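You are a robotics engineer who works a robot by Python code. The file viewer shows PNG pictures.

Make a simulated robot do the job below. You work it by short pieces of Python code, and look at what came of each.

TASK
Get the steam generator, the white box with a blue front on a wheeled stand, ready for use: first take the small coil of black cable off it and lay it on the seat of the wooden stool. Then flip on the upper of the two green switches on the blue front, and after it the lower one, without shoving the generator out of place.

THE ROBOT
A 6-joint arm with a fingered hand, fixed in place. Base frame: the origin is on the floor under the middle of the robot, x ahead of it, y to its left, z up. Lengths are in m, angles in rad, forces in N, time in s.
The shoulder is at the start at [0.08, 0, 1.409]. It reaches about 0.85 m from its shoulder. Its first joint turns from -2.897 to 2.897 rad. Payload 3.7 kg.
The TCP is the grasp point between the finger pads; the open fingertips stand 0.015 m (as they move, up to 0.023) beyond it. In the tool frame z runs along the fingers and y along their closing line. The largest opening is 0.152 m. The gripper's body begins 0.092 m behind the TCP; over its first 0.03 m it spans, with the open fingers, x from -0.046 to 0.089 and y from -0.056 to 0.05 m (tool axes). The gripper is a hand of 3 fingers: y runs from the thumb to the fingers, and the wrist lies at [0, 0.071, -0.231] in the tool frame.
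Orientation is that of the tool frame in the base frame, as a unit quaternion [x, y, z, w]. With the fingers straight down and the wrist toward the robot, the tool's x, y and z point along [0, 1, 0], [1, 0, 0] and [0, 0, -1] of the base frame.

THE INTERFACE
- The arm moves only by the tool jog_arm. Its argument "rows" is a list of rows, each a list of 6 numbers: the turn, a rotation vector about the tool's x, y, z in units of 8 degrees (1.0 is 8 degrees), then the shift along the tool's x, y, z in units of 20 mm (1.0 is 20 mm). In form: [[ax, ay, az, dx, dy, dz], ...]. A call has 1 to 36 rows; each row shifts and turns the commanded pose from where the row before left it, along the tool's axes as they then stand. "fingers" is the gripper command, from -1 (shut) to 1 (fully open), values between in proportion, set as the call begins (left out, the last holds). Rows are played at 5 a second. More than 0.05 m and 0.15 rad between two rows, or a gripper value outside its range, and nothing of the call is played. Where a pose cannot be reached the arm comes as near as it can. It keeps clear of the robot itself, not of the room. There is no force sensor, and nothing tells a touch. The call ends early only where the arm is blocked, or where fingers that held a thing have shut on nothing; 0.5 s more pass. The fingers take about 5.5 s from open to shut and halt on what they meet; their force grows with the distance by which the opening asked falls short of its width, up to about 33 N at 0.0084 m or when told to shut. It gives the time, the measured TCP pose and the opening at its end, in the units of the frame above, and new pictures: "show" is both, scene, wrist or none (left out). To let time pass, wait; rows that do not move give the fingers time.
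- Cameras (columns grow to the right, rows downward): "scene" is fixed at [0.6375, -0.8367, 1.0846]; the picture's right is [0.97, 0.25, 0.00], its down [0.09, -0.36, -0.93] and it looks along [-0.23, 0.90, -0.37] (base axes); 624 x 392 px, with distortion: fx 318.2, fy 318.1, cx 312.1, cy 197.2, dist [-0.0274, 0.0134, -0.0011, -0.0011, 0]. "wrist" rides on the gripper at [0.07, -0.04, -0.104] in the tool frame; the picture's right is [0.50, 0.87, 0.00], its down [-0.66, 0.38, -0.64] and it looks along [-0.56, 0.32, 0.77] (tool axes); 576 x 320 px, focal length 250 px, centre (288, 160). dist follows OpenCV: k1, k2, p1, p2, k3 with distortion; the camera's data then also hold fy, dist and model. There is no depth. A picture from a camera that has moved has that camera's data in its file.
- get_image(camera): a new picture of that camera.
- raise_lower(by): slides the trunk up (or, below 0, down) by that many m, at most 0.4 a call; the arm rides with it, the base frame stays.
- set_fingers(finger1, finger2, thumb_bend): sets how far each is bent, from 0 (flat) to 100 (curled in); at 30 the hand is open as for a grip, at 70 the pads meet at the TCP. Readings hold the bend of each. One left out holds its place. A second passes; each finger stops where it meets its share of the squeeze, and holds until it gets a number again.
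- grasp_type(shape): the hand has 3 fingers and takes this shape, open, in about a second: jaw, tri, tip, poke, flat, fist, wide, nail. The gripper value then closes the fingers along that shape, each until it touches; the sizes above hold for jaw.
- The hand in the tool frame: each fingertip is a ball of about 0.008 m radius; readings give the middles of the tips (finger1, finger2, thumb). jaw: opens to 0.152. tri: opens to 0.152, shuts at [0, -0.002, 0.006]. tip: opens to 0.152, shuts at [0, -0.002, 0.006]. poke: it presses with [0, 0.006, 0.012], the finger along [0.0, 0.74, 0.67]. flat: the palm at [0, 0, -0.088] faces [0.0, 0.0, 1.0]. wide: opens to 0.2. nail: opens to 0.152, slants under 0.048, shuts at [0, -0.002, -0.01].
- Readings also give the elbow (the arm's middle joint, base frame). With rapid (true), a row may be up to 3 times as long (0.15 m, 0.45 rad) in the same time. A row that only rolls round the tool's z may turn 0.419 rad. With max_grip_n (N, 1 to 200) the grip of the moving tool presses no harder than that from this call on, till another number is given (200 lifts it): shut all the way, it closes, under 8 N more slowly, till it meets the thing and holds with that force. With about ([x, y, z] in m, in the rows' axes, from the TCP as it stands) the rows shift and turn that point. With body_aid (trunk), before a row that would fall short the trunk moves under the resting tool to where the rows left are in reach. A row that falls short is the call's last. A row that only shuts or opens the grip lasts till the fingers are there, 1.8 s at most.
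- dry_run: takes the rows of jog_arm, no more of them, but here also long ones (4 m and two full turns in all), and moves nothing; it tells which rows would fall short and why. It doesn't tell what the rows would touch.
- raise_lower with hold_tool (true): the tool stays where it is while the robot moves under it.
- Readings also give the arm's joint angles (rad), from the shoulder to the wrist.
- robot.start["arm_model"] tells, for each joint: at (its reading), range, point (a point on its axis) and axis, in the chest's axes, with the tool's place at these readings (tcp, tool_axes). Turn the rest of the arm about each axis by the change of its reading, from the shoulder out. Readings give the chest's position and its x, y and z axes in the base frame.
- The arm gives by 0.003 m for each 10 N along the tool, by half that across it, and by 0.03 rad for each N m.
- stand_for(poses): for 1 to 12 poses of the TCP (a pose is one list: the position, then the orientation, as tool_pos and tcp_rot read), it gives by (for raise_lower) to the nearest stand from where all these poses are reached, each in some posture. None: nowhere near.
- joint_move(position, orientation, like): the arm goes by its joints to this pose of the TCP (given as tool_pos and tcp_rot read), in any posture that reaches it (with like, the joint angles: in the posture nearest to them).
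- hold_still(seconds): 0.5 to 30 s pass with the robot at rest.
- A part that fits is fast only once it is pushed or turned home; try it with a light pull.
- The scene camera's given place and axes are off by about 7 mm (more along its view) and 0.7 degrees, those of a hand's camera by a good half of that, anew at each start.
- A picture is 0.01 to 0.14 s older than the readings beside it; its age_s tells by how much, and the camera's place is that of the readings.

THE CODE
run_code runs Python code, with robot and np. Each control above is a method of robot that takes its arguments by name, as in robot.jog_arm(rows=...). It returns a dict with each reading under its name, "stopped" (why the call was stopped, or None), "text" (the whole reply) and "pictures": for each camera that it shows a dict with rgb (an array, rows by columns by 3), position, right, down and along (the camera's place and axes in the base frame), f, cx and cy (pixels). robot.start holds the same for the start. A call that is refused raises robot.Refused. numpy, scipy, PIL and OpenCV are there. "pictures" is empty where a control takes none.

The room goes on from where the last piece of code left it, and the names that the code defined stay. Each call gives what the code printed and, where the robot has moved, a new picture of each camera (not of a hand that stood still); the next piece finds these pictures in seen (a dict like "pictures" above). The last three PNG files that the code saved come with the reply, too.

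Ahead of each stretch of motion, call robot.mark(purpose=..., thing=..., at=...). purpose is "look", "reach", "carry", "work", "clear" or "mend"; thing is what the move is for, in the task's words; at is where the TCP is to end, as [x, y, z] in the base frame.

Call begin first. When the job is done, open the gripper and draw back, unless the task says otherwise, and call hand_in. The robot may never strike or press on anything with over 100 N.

Request:
begin()

```text
The code runs in /workdir/runs/start0.
t: 0.0
tool_pos: [0.3331, 0.4991, 1.077]
tcp_rot: [0.707, 0.708, 0.0, 0.0]
finger_gap: 0.152
shape: jaw
bend: [30.0, 30.0, 30.0]
fingertips: [[0.0736, 0.0425, 0.0051], [-0.0732, 0.0415, 0.0052], [-0.0007, -0.084, 0.0063]]
joint angles: [-0.997, 1.196, 0.0, 0.476, 0.639, -2.011, 1.175]
elbow: [0.2579, 0.2806, 1.3163]
trunk travel left (down, up): [-0.769, 0.071]
chest position: [0.0002, -0.0003, 1.4091]
chest axes: [[1.0, -0.0002, 0.0], [0.0002, 1.0, -0.0002], [0.0, 0.0002, 1.0]]
at 0 s; pictures: scene, wrist
```

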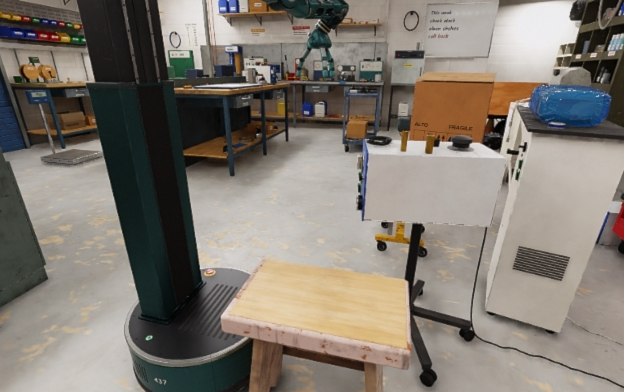

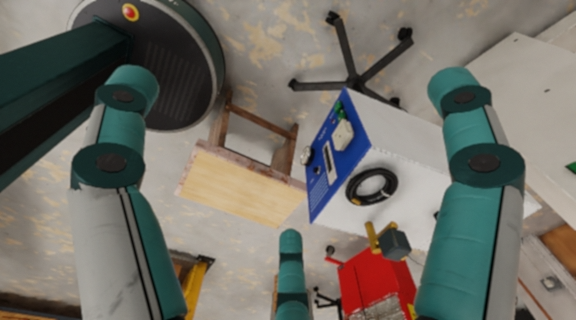

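```python
from PIL import Image
import cv2
from scipy.spatial.transform import Rotation as R
print({k:v for k,v in robot.start.items() if k not in ('pictures','text')})
P=robot.start['pictures']
for k,p in P.items():
    print(k,{a:b for a,b in p.items() if a!='rgb'})
def crop(p,box,s,name):
    im=Image.fromarray(p['rgb'] if isinstance(p,dict) else p).crop(box)
    im=im.resize((im.width*s,im.height*s),Image.BICUBIC); im.save(name)
crop(P['scene'],(330,100,530,260),6,'a.png')
crop(P['wrist'],(270,70,450,260),6,'b.png')
crop(P['scene'],(0,0,624,392),2,'c.png')
```

```text
{'stopped': None, 't': 0.0, 'tool_pos': [0.3331, 0.4991, 1.077], 'tcp_rot': [0.707, 0.708, 0.0, 0.0], 'finger_gap': 0.152, 'shape': 'jaw', 'bend': [30.0, 30.0, 30.0], 'fingertips': [[0.0736, 0.0425, 0.0051], [-0.0732, 0.0415, 0.0052], [-0.0007, -0.084, 0.0063]], 'joint angles': [-0.997, 1.196, 0.0, 0.476, 0.639, -2.011, 1.175], 'elbow': [0.2579, 0.2806, 1.3163], 'trunk travel left (down, up)': [-0.769, 0.071], 'chest position': [0.0002, -0.0003, 1.4091], 'chest axes': [[1.0, -0.0002, 0.0], [0.0002, 1.0, -0.0002], [0.0, 0.0002, 1.0]], 'arm_model': {'at': [-0.99623, 1.19625, 0.0, 0.4763, 0.63879, -2.0101, 1.1753], 'range': [[-2.86234, 2.86234], [-1.15192, 2.16421], [0.0, 0.0], [0.03491, 2.56563], [-2.86234, 2.86234], [-2.00713, 0.95993], [-3.00197, 3.00197]], 'point': [[0.08, -0.0003, 0.0983], [0.08, -0.0003, 0.0001], [0.1318, 0.0797, -0.0374], [0.2596, 0.2772, -0.0921], [0.3068, 0.3501, -0.1185], [0.403, 0.4987, -0.1004], [0.358, 0.4987, -0.154]], 'axis': [[0.0, 0.0002, -1.0], [0.8394, -0.5435, -0.0001], [0.0, 0.0, 0.0], [0.8394, -0.5435, -0.0001], [0.5407, 0.835, 0.1018], [0.7068, -0.3853, -0.5932], [-0.6428, 0.0003, -0.7661]], 'slides': [False, False, False, False, False, False, False], 'tcp': [0.3323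, 0.4988, -0.3309], 'tool_axes': [[0.0002, 1.0, 0.0002], [1.0, -0.0002, 0.0], [0.0, 0.0002, -1.0]]}}
scene {'position': array([ 0.6375, -0.8367,  1.0846]), 'right': array([0.9682, 0.2502, 0.    ]), 'down': array([ 0.0935, -0.362 , -0.9275]), 'along': array([-0.2321,  0.898 , -0.3739]), 'f': 318.2, 'cx': 312.1, 'cy': 197.2, 'fy': 318.1, 'dist': array([-0.0274,  0.0134, -0.0011, -0.0011,  0.    ]), 'model': 'radial', 'age_s': 0.089}
wrist {'position': array([0.2923, 0.5696, 1.1802]), 'right': array([0.8661, 0.4998, 0.0016]), 'down': array([ 0.3817, -0.6635,  0.6435]), 'along': array([ 0.3227, -0.5567, -0.7654]), 'f': 249.6, 'cx': 288.0, 'cy': 160.0, 'age_s': 0.051}
at 0 s; pictures: a.png, b.png, c.png
```

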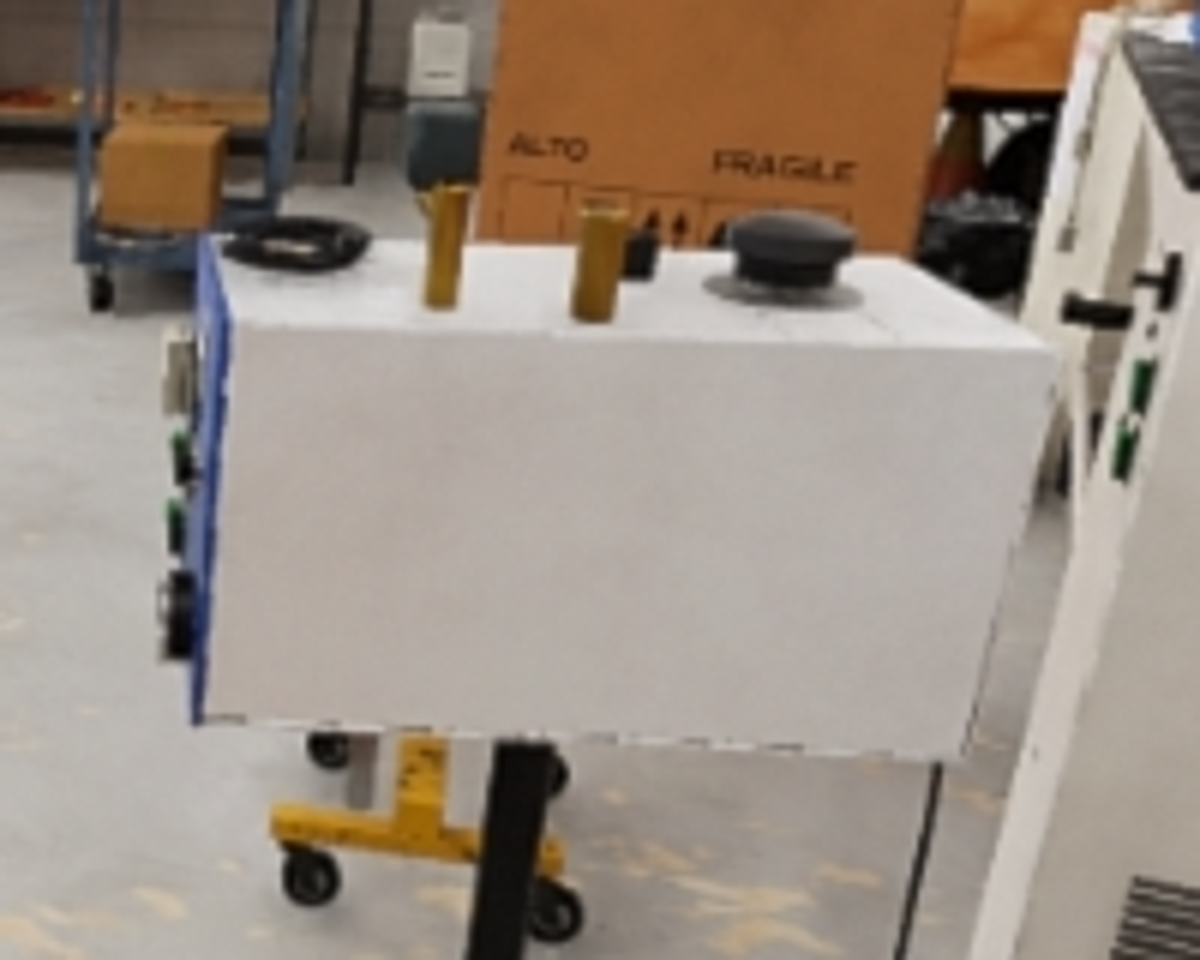

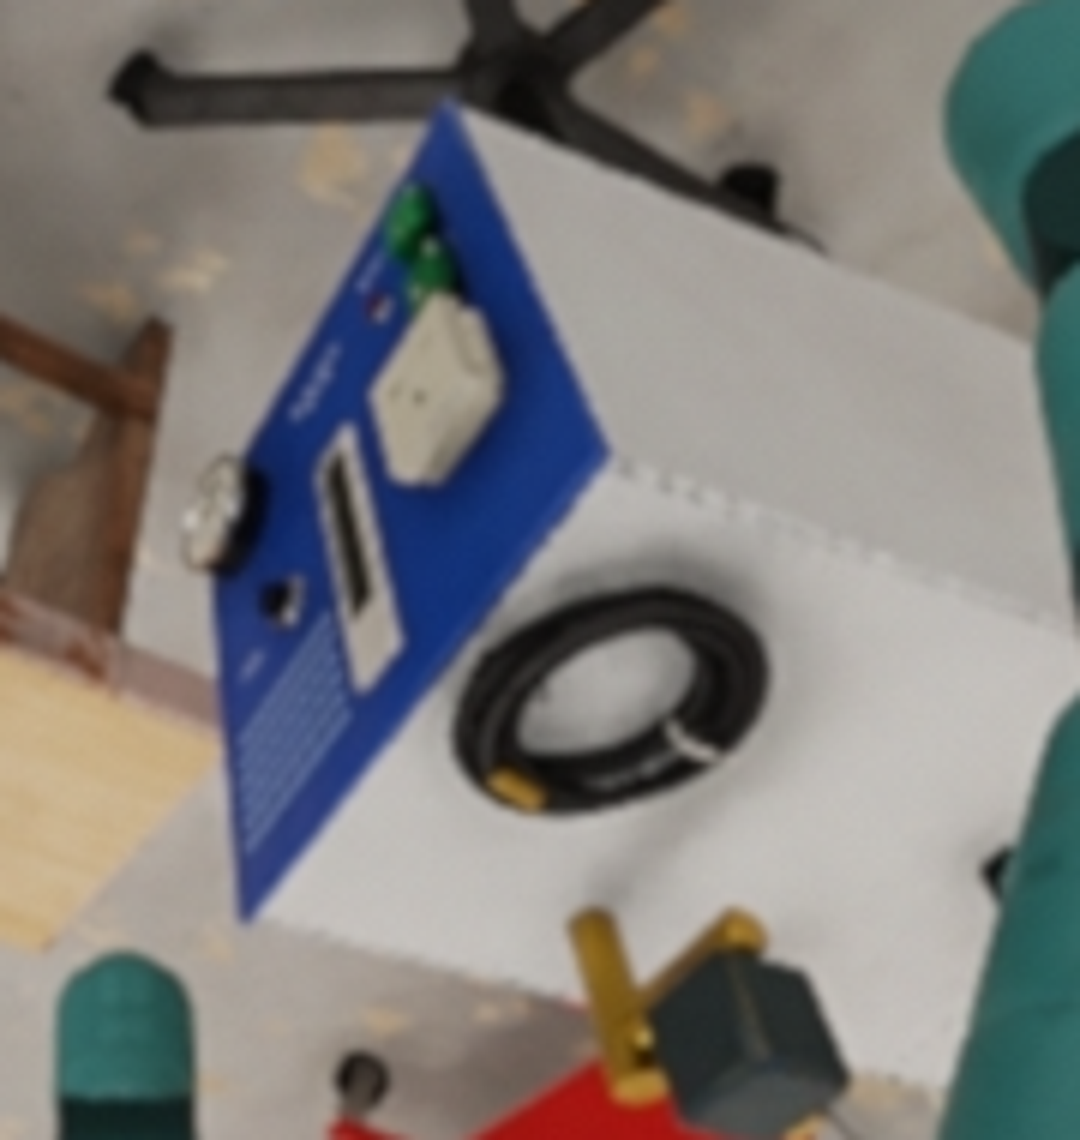

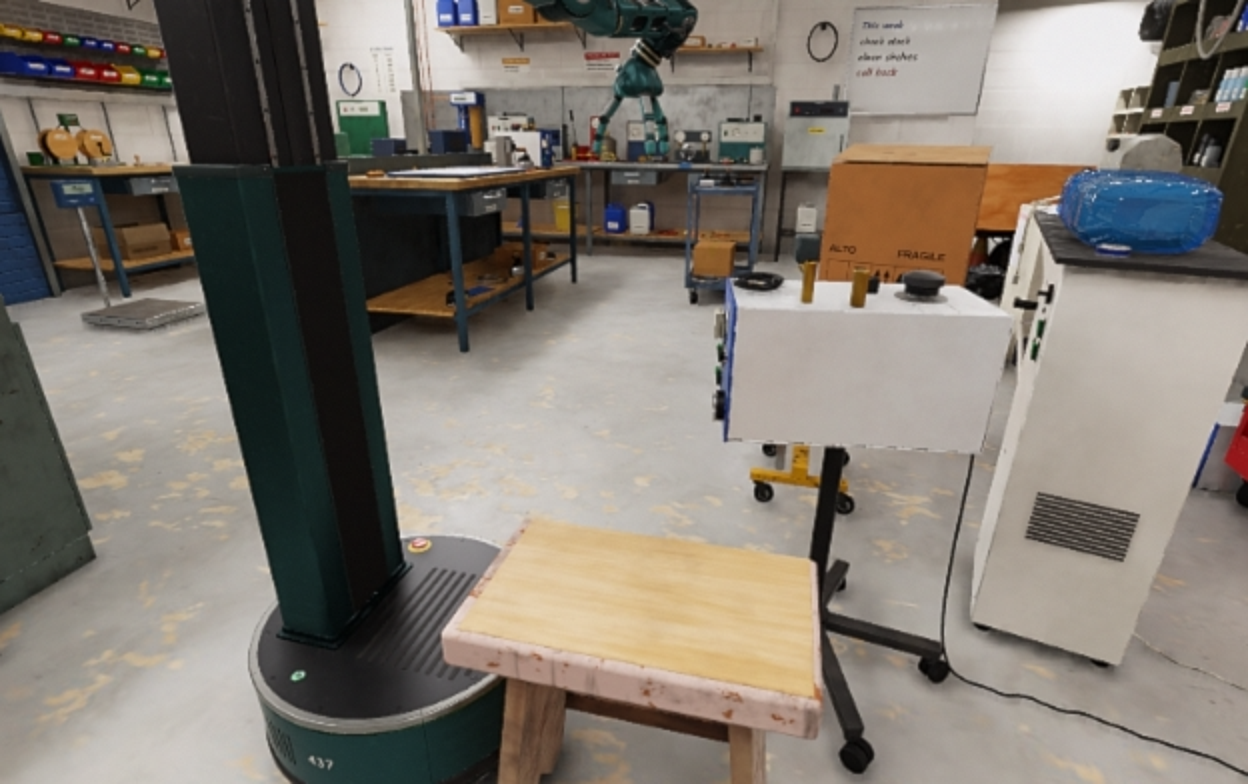

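```python
def ray(p,u,v):
    if 'dist' in p:
        K=np.array([[p['f'],0,p['cx']],[0,p['fy'],p['cy']],[0,0,1]])
        x,y=cv2.undistortPoints(np.array([[[u,v]]],float),K,np.array(p['dist']))[0,0]
    else:
        x,y=(u-p['cx'])/p['f'],(v-p['cy'])/p['f']
    d=np.array(p['right'])*x+np.array(p['down'])*y+np.array(p['along'])
    return np.array(p['position']),d/np.linalg.norm(d)
def tri(*obs):
    A=np.zeros((3,3));b=np.zeros(3);rs=[ray(*o) for o in obs]
    for o,d in rs:
        M=np.eye(3)-np.outer(d,d);A+=M;b+=M@o
    X=np.linalg.solve(A,b)
    return X.round(4),[round(float(np.linalg.norm(np.cross(X-o,d))),4) for o,d in rs]
def proj(p,X):
    d=np.array(X)-p['position'];c=np.array([d@p['right'],d@p['down'],d@p['along']])
    if 'dist' in p:
        K=np.array([[p['f'],0,p['cx']],[0,p['fy'],p['cy']],[0,0,1]])
        return cv2.projectPoints(c[None],np.zeros(3),np.zeros(3),K,np.array(p['dist']))[0][0,0]
    return np.array([p['cx']+p['f']*c[0]/c[2],p['cy']+p['f']*c[1]/c[2]])
def onz(p,u,v,z):
    o,d=ray(p,u,v);return (o+d*(z-o[2])/d[2]).round(4)
S0,W0=P['scene'],P['wrist']
s=lambda x,y:(S0,330+x/6,100+y/6)
w=lambda x,y:(W0,270+x/6,70+y/6)
print('near top',tri(s(230,322),w(247,922)))
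print('far top',tri(s(203,235),w(610,455)))
print('coil',tri(s(297,243),w(612,698)))
print('gauge',tri(s(168,615),w(215,512)))
print('sw up',tri(s(180,455),w(430,270)))
print('sw low',tri(s(175,525),w(408,222)))
print('brass1 base',tri(s(440,307),w(590,920)))
print('brass1 top',tri(s(449,188),w(637,1085)))
print('brass2 base',tri(s(592,318),w(745,925)))
print('grey box',tri(s(443,145),w(750,1050)))
crop(S0,(200,240,440,392),5,'a.png')
crop(W0,(160,80,330,250),6,'b.png')
```

```text
near top (array([0.569 , 0.1828, 0.8353]), [0.0082, 0.0082])
far top (array([0.5328, 0.419 , 0.8355]), [0.0114, 0.0114])
coil (array([0.5938, 0.3522, 0.8465]), [0.0088, 0.0088])
gauge (array([0.5426, 0.2193, 0.6451]), [0.0088, 0.0088])
sw up (array([0.5274, 0.3862, 0.6914]), [0.0083, 0.0083])
sw low (array([0.5287, 0.3809, 0.6439]), [0.0098, 0.0098])
brass1 base (array([0.6786, 0.2513, 0.8361]), [0.0087, 0.0087])
brass1 top (array([0.6764, 0.2526, 0.9033]), [0.0094, 0.0094])
brass2 base (array([0.7563, 0.2663, 0.8263]), [0.0013, 0.0013])
grey box (array([0.6717, 0.3033, 0.9184]), [0.0089, 0.0089])
at 0 s; pictures: a.png, b.png
```

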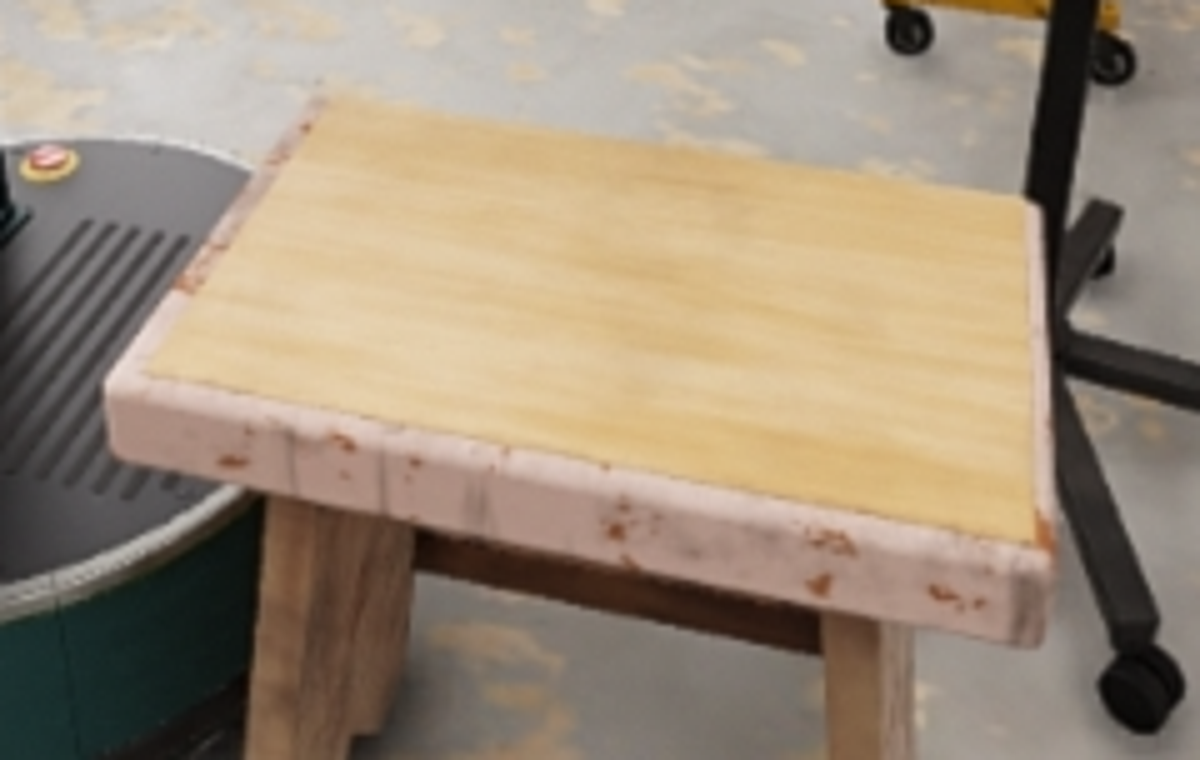

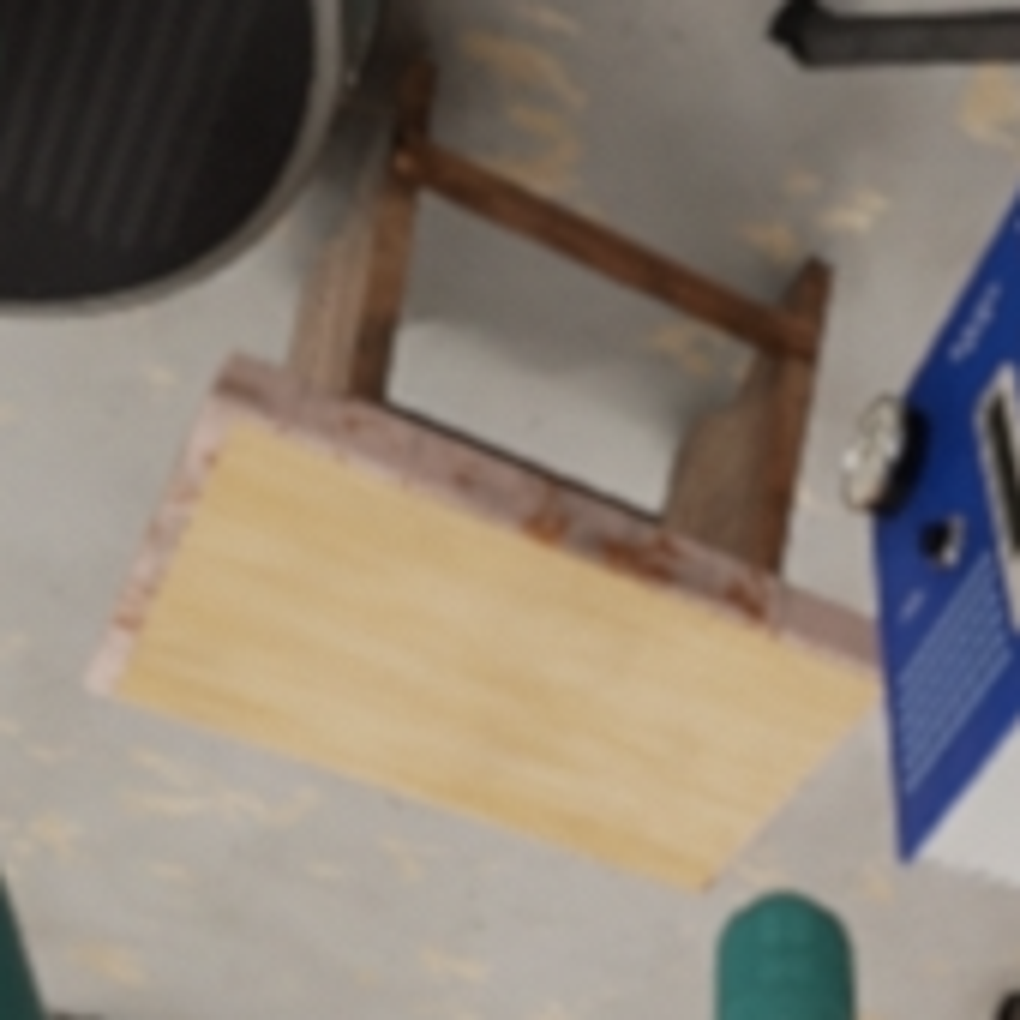

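```python
s2=lambda x,y:(S0,200+x/5,240+y/5)
w2=lambda x,y:(W0,160+x/6,80+y/6)
for a,b in zip([(330,97),(1025,200),(1033,543),(145,375)],[(232,422),(885,682),(705,888),(113,692)]):
    print(tri(s2(*a),w2(*b)))
st=robot.start
R0=R.from_quat(st['tcp_rot']).as_matrix();p0=np.array(st['tool_pos'])
tips=[p0+R0@np.array(t) for t in st['fingertips']]
def draw(p,box,sc,pts,name,rad=None):
    im=Image.fromarray(p['rgb']).crop(box);im=np.array(im.resize((im.width*sc,im.height*sc),Image.BICUBIC))
    for X in pts:
        u,v=proj(p,X)
        r=3 if rad is None else int(sc*rad*p['f']/((X-p['position'])@p['along']))
        cv2.circle(im,(int((u-box[0])*sc),int((v-box[1])*sc)),r,(255,0,0),1)
    Image.fromarray(im).save(name)
draw(S0,(270,0,370,100),10,tips,'a.png',0.008)
draw(W0,(0,0,576,320),3,tips,'b.png',0.008)
```

```text
(array([ 0.2836, -0.0292,  0.5169]), [0.0074, 0.0074])
(array([ 0.7155, -0.0231,  0.5165]), [0.0078, 0.0078])
(array([ 0.7186, -0.2792,  0.5182]), [0.0101, 0.0101])
(array([ 0.2864, -0.2869,  0.5173]), [0.0043, 0.0043])
at 0 s; pictures: a.png, b.png
```

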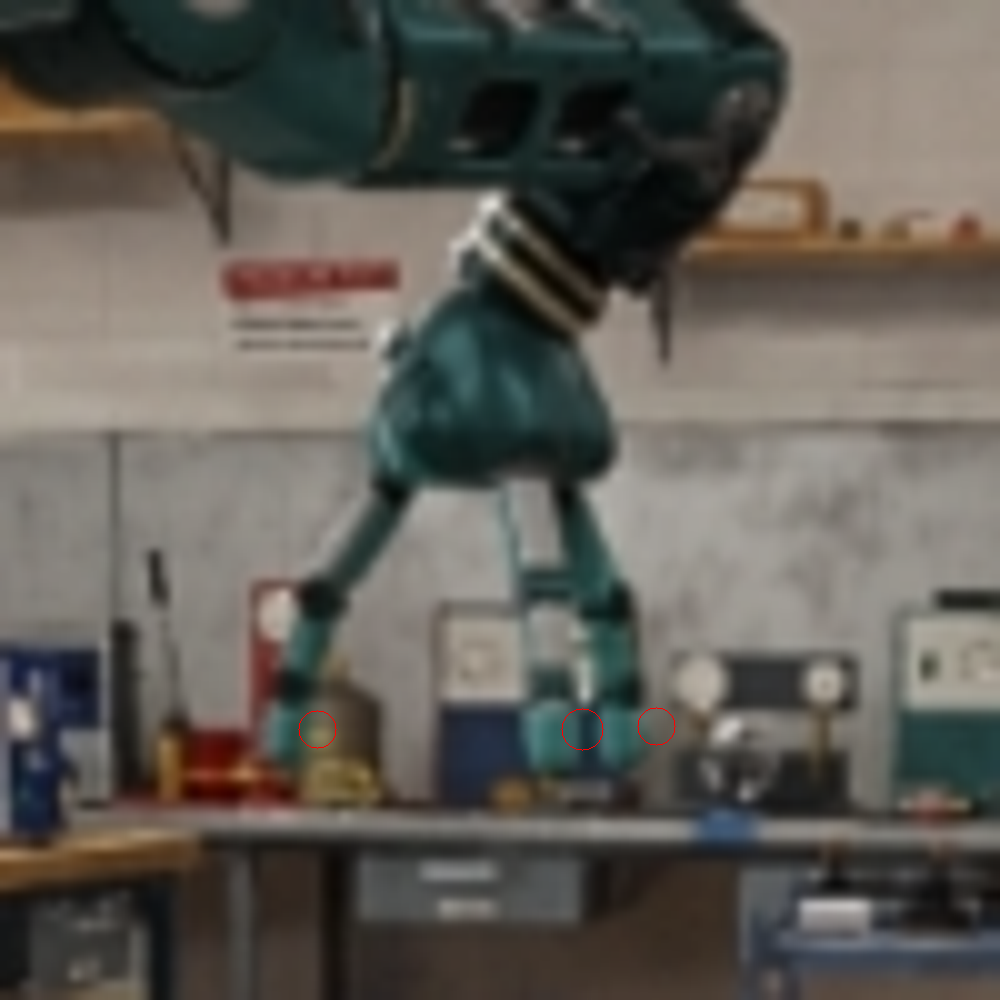

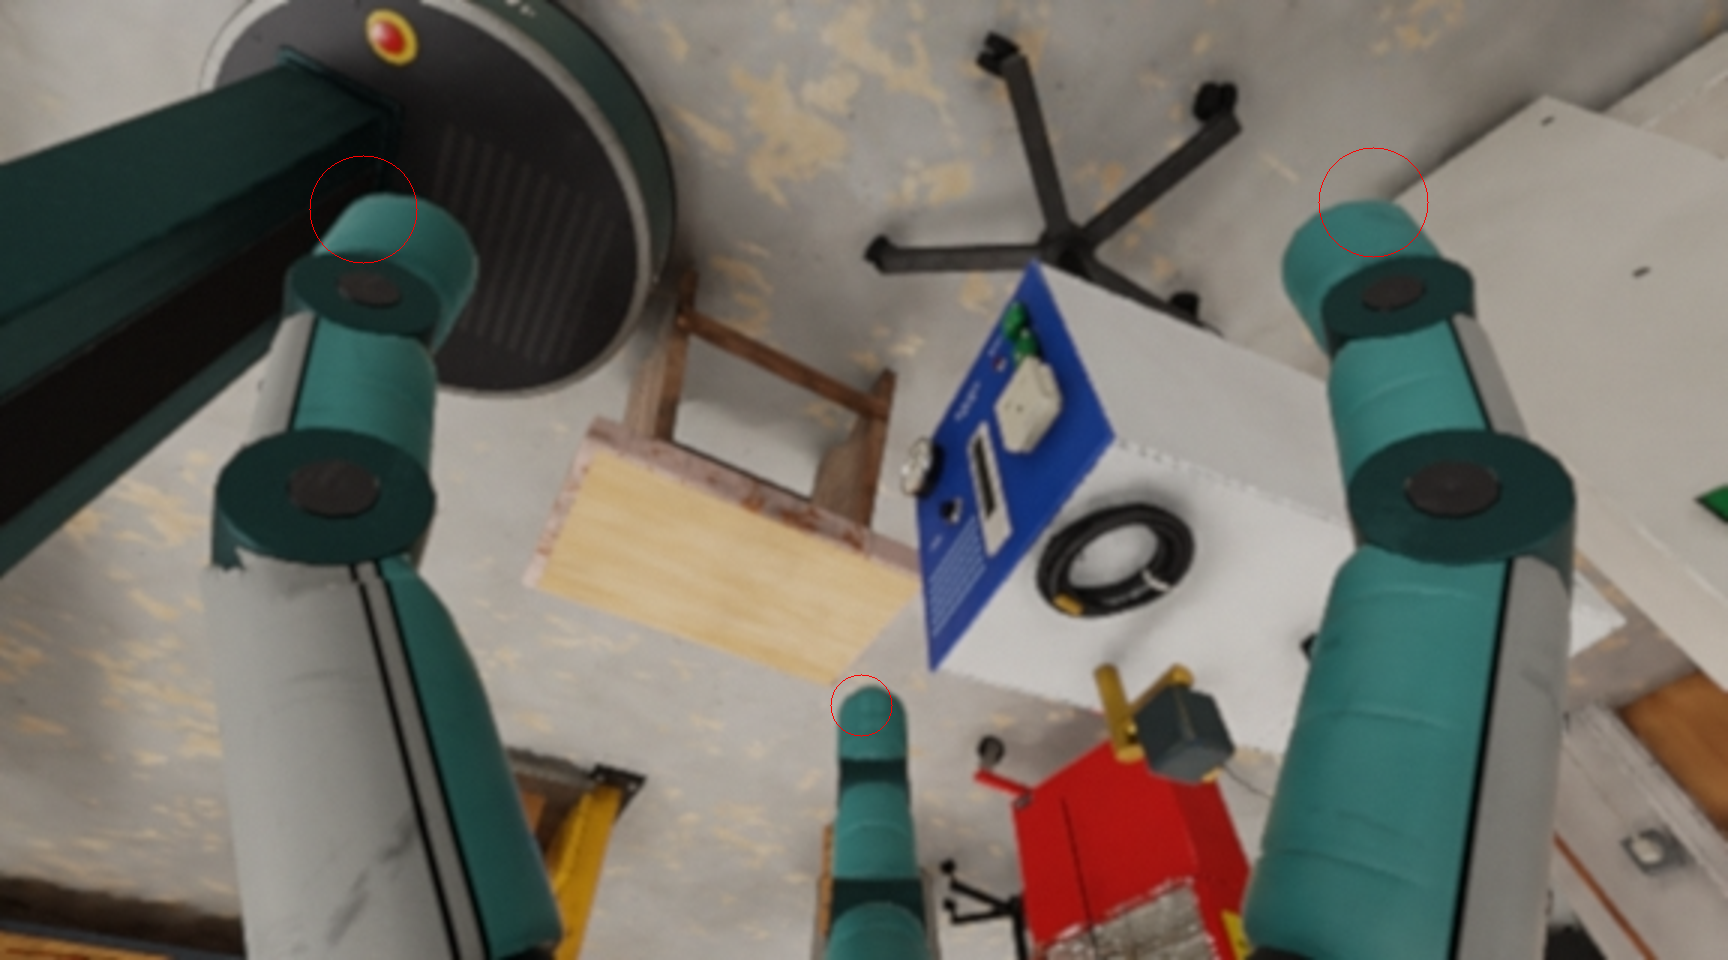

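```python
from scipy.optimize import least_squares
am=st['arm_model'];q0=np.array(am['at']);rng=np.array(am['range'])
def fk(q,cz=1.4091,allp=False):
    Rm=np.eye(3);t=np.zeros(3);pts=[]
    for i in range(7):
        a=np.array(am['axis'][i]);pt=np.array(am['point'][i])
        pts.append(Rm@pt+t+[0,0,cz])
        if i==2: continue
        Ri=R.from_rotvec(a/np.linalg.norm(a)*(q[i]-q0[i])).as_matrix()
        t=Rm@(pt-Ri@pt)+t;Rm=Rm@Ri
    p=Rm@np.array(am['tcp'])+t+[0,0,cz];Ro=Rm@np.array(am['tool_axes']).T
    return (p,Ro,np.array(pts)) if allp else (p,Ro)
idx=[0,1,3,4,5,6]
def ik(p,Rt,qi,cz=1.4091):
    def f(x):
        q=np.zeros(7);q[idx]=x;pp,RR=fk(q,cz)
        return np.r_[pp-p,0.3*R.from_matrix(RR@Rt.T).as_rotvec()]
    x0=np.clip(np.array(qi)[idx],rng[idx,0]+1e-4,rng[idx,1]-1e-4)
    r=least_squares(f,x0,bounds=(rng[idx,0],rng[idx,1]),max_nfev=60)
    q=np.zeros(7);q[idx]=r.x
    return q,np.linalg.norm(r.fun)
Rd=np.array([[0,1,0],[1,0,0],[0,0,-1.]])
def Rz(deg): return R.from_euler('z',deg,degrees=True).as_matrix()
for cz in [1.409,1.3,1.2,1.1,1.0]:
  for yaw in [-32,0,30,88,-152,-90]:
    q,e=ik(np.array([0.594,0.352,0.86]),Rz(yaw)@Rd,q0,cz)
    print(cz,yaw,q.round(2),round(e,4))
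```

```text
1.409 -32 [-0.51  0.99  0.    0.24  0.59 -1.43  0.91] 0.0972
1.409 0 [-0.55  1.01  0.    0.24  0.34 -1.63  0.49] 0.1161
1.409 30 [-0.59  1.02  0.    0.24  0.05 -1.7   0.06] 0.1236
1.409 88 [-0.68  1.    0.    0.24 -0.5  -1.52 -0.75] 0.106
1.409 -152 [-0.56  1.01  0.    0.03  0.19 -0.29  3.  ] 0.0439
1.409 -90 [-0.51  0.95  0.    0.24  0.78 -0.88  1.65] 0.0507
1.3 -32 [-0.5   1.15  0.    0.24  0.6  -1.62  1.01] 0.0631
1.3 0 [-0.54  1.16  0.    0.24  0.36 -1.83  0.55] 0.0837
1.3 30 [-0.59  1.17  0.    0.24  0.05 -1.91  0.07] 0.0918
1.3 88 [-0.68  1.15  0.    0.24 -0.51 -1.71 -0.84] 0.0727
1.3 -152 [-0.54  1.19  0.    0.03  0.17 -0.54  3.  ] 0.0432
1.3 -90 [-0.5   1.12  0.    0.24  0.69 -1.06  1.82] 0.0124
1.2 -32 [-0.5   1.3   0.    0.24  0.61 -1.78  1.11] 0.0441
1.2 0 [-0.54  1.31  0.    0.24  0.38 -2.    0.62] 0.0657
1.2 30 [-0.59  1.36  0.    0.12  0.05 -2.01  0.08] 0.0752
1.2 88 [-0.69  1.3   0.    0.24 -0.54 -1.88 -0.92] 0.0541
1.2 -152 [-0.54  1.36  0.    0.03  0.16 -0.76  3.  ] 0.0596
1.2 -90 [-0.5   1.37  0.    0.03  0.67 -1.14  1.87] 0.0063
1.1 -32 [-0.5   1.46  0.    0.24  0.65 -1.92  1.21] 0.0371
1.1 0 [-0.55  1.54  0.    0.03  0.39 -2.01  0.64] 0.0627
1.1 30 [-0.59  1.52  0.    0.03  0.05 -2.01  0.09] 0.0829
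1.1 88 [-0.69  1.47  0.    0.21 -0.57 -2.01 -1.01] 0.0474
1.1 -152 [-0.54  1.54  0.    0.03  0.14 -0.96  3.  ] 0.0693
1.1 -90 [-0.5   1.22  0.    0.77  0.6  -1.6   2.21] 0.0
1.0 -32 [-0.5   1.63  0.    0.19  0.68 -2.01  1.3 ] 0.0424
1.0 0 [-0.56  1.67  0.    0.03  0.42 -2.01  0.73] 0.0875
1.0 30 [-0.6   1.64  0.    0.03  0.06 -2.01  0.1 ] 0.1199
1.0 88 [-0.68  1.69  0.    0.03 -0.59 -2.01 -1.04] 0.0563
1.0 -152 [-0.54  1.71  0.    0.03  0.12 -1.12  3.  ] 0.0702
1.0 -90 [-0.5   1.43  0.    0.67  0.6  -1.7   2.28] 0.0
at 0 s; pictures: none, as the robot has not moved
```

```python
from scipy.spatial.transform import Slerp
cur=st
def pose(r=None):
    r=r or cur
    return np.array(r['tool_pos']),R.from_quat(r['tcp_rot']).as_matrix()
def rows_from(poses):
    rows=[]
    for (pa,Ra),(pb,Rb) in zip(poses[:-1],poses[1:]):
        rows.append(list(R.from_matrix(Ra.T@Rb).as_rotvec()/np.radians(8))+list(Ra.T@(pb-pa)/0.02))
    return [[float(x) for x in r] for r in rows]
def prof(n,ramp=3):
    v=np.array([min(1,(i+1)/(ramp+1),(n-i)/(ramp+1)) for i in range(n)])
    return np.r_[0,np.cumsum(v)/v.sum()]
def line(pa,Ra,pb,Rb,n,ramp=3):
    wv=R.from_matrix(Rb@Ra.T).as_rotvec()
    return [(pa+(np.array(pb)-pa)*s_,R.from_rotvec(wv*s_).as_matrix()@Ra) for s_ in prof(n,ramp)]
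def sim(poses,q,cz,every=2):
    for i,(p,Rt) in enumerate(poses):
        q,e=ik(p,Rt,q,cz)
        if i%every==0 or e>1e-3 or i==len(poses)-1: print(i,p.round(3),q.round(2),round(e,4))
    return q
Rg=Rz(-140)@Rd
path=line(*pose(),[0.592,0.352,1.0],Rg,22)
q=sim(path,q0,1.409)
print(ik(np.array([0.594,0.352,0.858]),Rg,q,1.309))
print(robot.dry_run(rows=rows_from(path))['text'])
```

```text
0 [0.333 0.499 1.077] [-1.    1.21  0.    0.45  0.63 -2.    1.16] 0.0
2 [0.343 0.493 1.074] [-0.97  1.15  0.    0.56  0.67 -2.    1.26] 0.0
4 [0.367 0.48  1.067] [-0.91  1.07  0.    0.72  0.71 -1.96  1.45] 0.0
6 [0.394 0.464 1.059] [-0.85  0.99  0.    0.85  0.73 -1.87  1.64] 0.0
8 [0.422 0.449 1.051] [-0.79  0.94  0.    0.94  0.71 -1.77  1.82] 0.0
10 [0.449 0.433 1.043] [-0.75  0.89  0.    1.01  0.67 -1.66  1.98] 0.0
12 [0.476 0.418 1.034] [-0.7   0.86  0.    1.05  0.61 -1.54  2.15] 0.0
14 [0.503 0.402 1.026] [-0.67  0.84  0.    1.06  0.52 -1.42  2.32] 0.0
16 [0.531 0.387 1.018] [-0.64  0.83  0.    1.04  0.41 -1.3   2.51] 0.0
18 [0.558 0.371 1.01 ] [-0.61  0.84  0.    0.99  0.28 -1.19  2.72] 0.0
20 [0.582 0.358 1.003] [-0.6   0.87  0.    0.9   0.14 -1.09  2.92] 0.0
22 [0.592 0.352 1.   ] [-0.59  0.89  0.    0.84  0.09 -1.04  3.  ] 0.0034
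(array([-0.58839522,  0.91487439,  0.        ,  0.63636556,  0.09295401,
       -0.85844665,  2.99642784]), np.float64(8.198197838668566e-11))
every row is in reach
fingertips at the last pose, as now bent (base frame): [[0.606, 0.269, 0.994], [0.512, 0.381, 0.994], [0.655, 0.405, 0.994]]
at 0 s; pictures: scene, wrist
```

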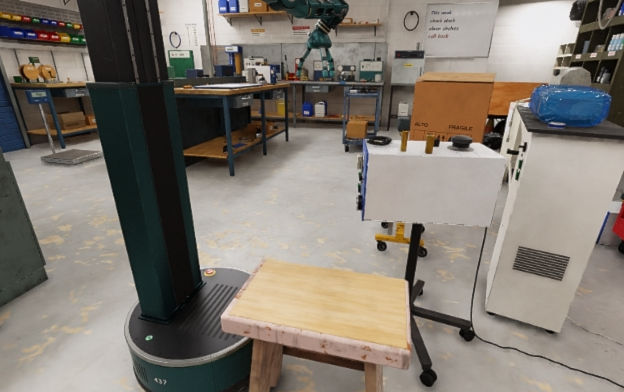

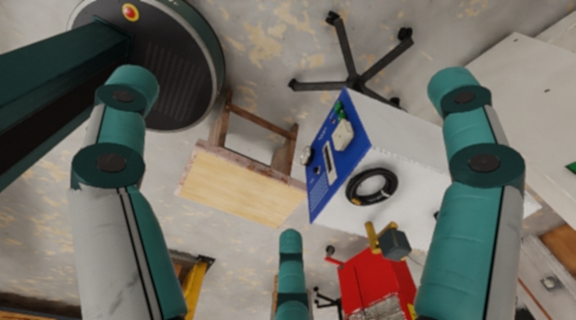

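```python
Rg=Rz(-133)@Rd
robot.mark(purpose="reach",thing="small coil of black cable",at=[0.594,0.352,0.86])
path=line(*pose(),[0.592,0.352,1.0],Rg,22)
cur=robot.jog_arm(rows=rows_from(path),show='both')
print(cur['text'])
S1,W1=cur['pictures']['scene'],cur['pictures']['wrist'];r1=cur
def tipsb(r):
    p,Rm=pose(r);return [p+Rm@np.array(t) for t in r['fingertips']]
draw(S1,(330,40,490,170),8,tipsb(cur),'a.png',0.008)
draw(W1,(0,0,576,320),3,[np.array([0.594,0.352,0.8465])],'b.png')
```

```text
t: 4.8
tool_pos: [0.5898, 0.3533, 0.9991]
tcp_rot: [0.931, -0.365, -0.001, -0.001]
finger_gap: 0.152
shape: jaw
bend: [30.0, 30.0, 30.0]
fingertips: [[0.0736, 0.0425, 0.0051], [-0.0732, 0.0415, 0.0052], [-0.0007, -0.084, 0.0063]]
joint angles: [-0.576, 0.887, 0.0, 0.857, 0.182, -1.065, 2.864]
elbow: [0.3215, 0.1584, 1.2207]
joints allow a turn about the tool's z of: [0.0, -0.698]
trunk travel left (down, up): [-0.769, 0.071]
chest position: [0.0003, -0.0005, 1.4091]
chest axes: [[1.0, 0.0, -0.0001], [0.0, 1.0, -0.0001], [0.0001, 0.0001, 1.0]]
at 5 s; pictures: scene, wrist, a.png, b.png
```

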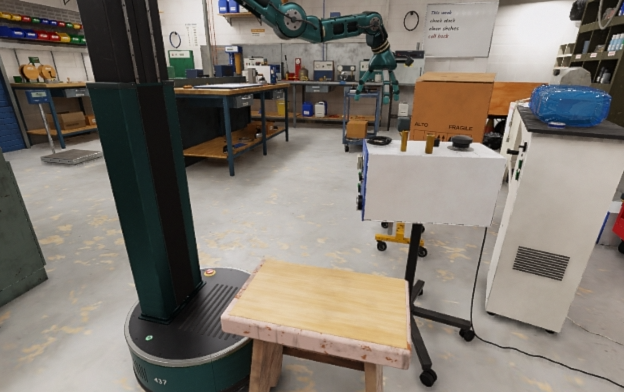

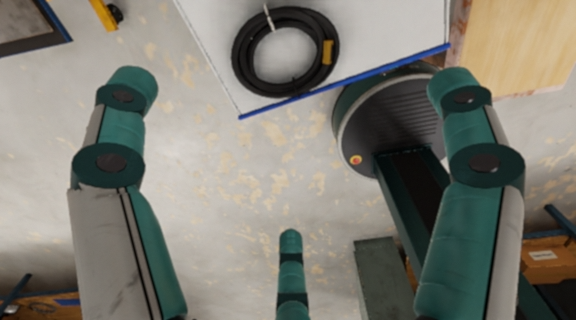

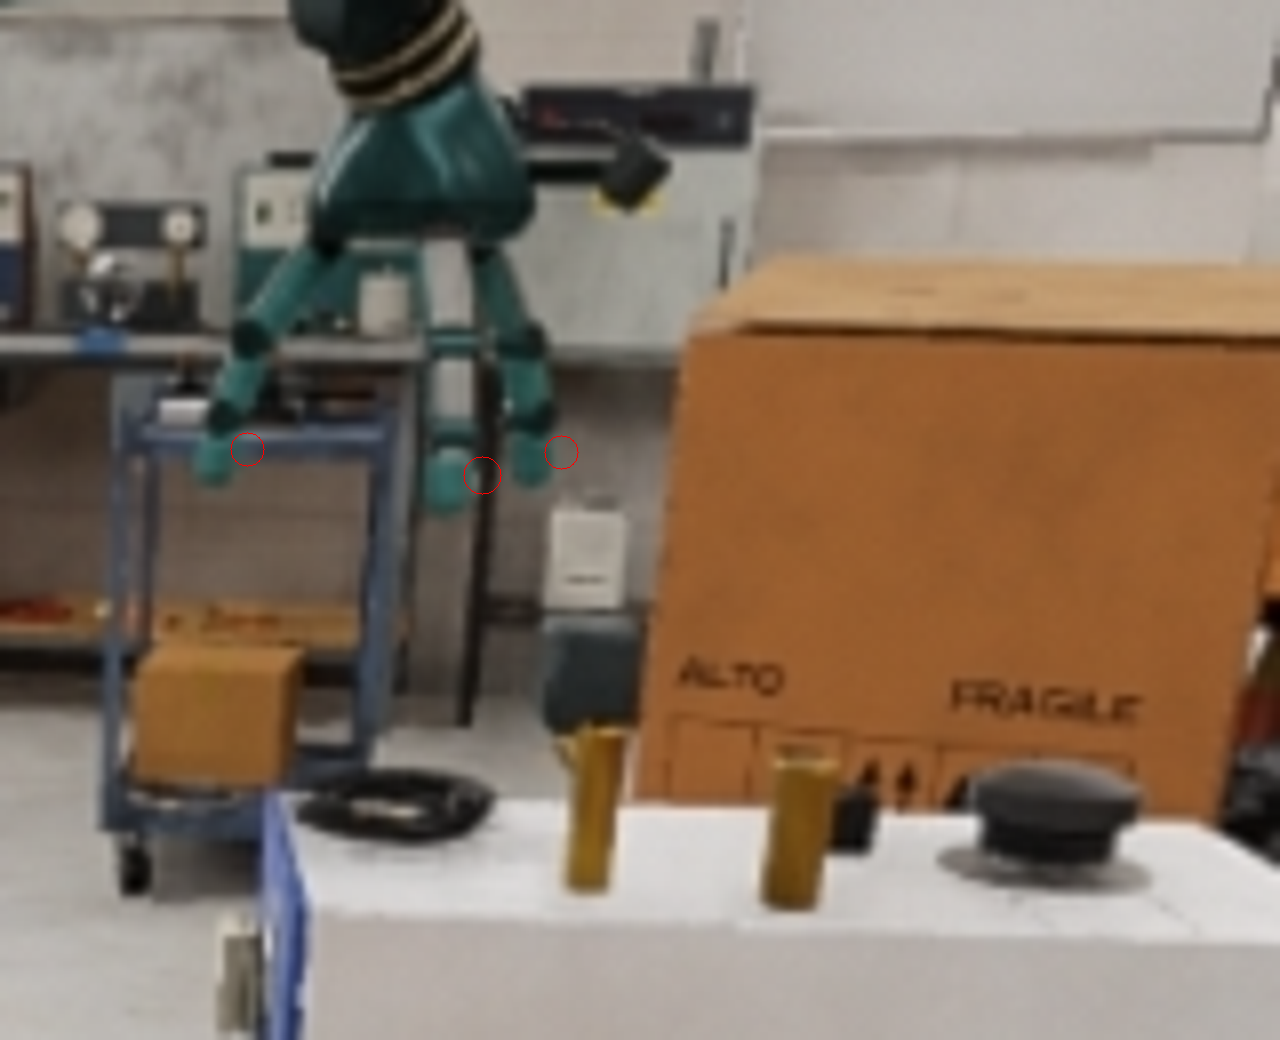

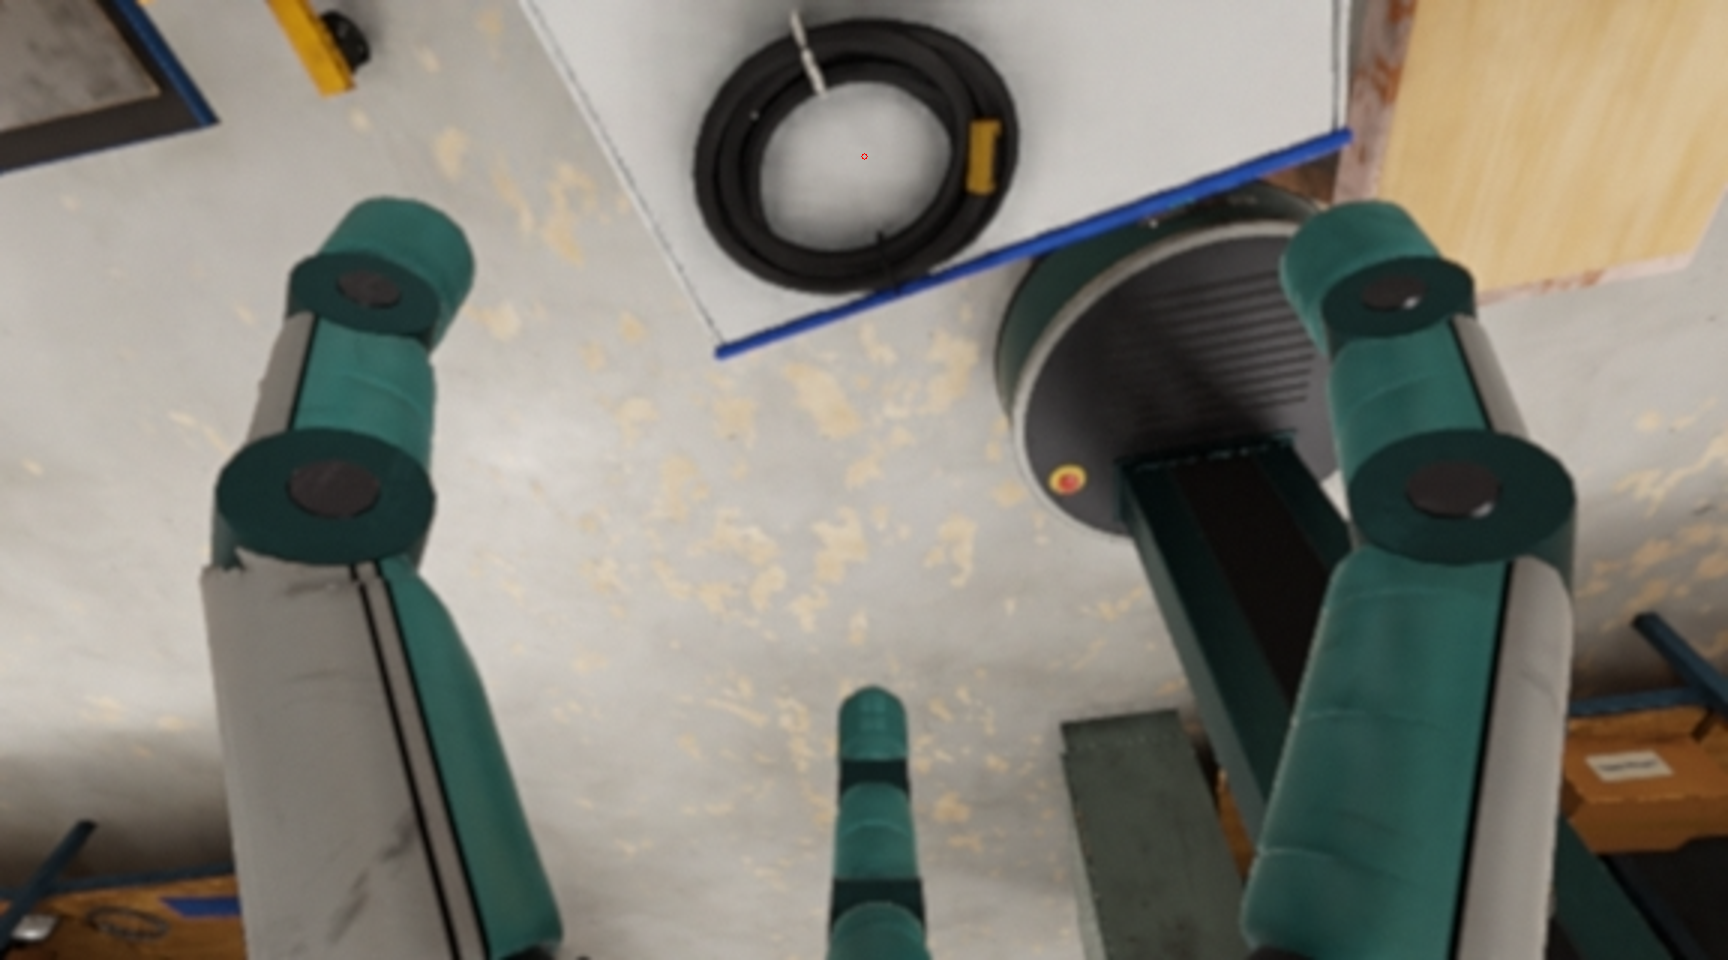

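```python
crop(W0,(350,205,430,275),14,'a.png')
crop(S1,(385,45,425,160),10,'b.png')
crop(W1,(215,0,475,130),6,'c.png')
```

```text
at 5 s; pictures: a.png, b.png, c.png
```

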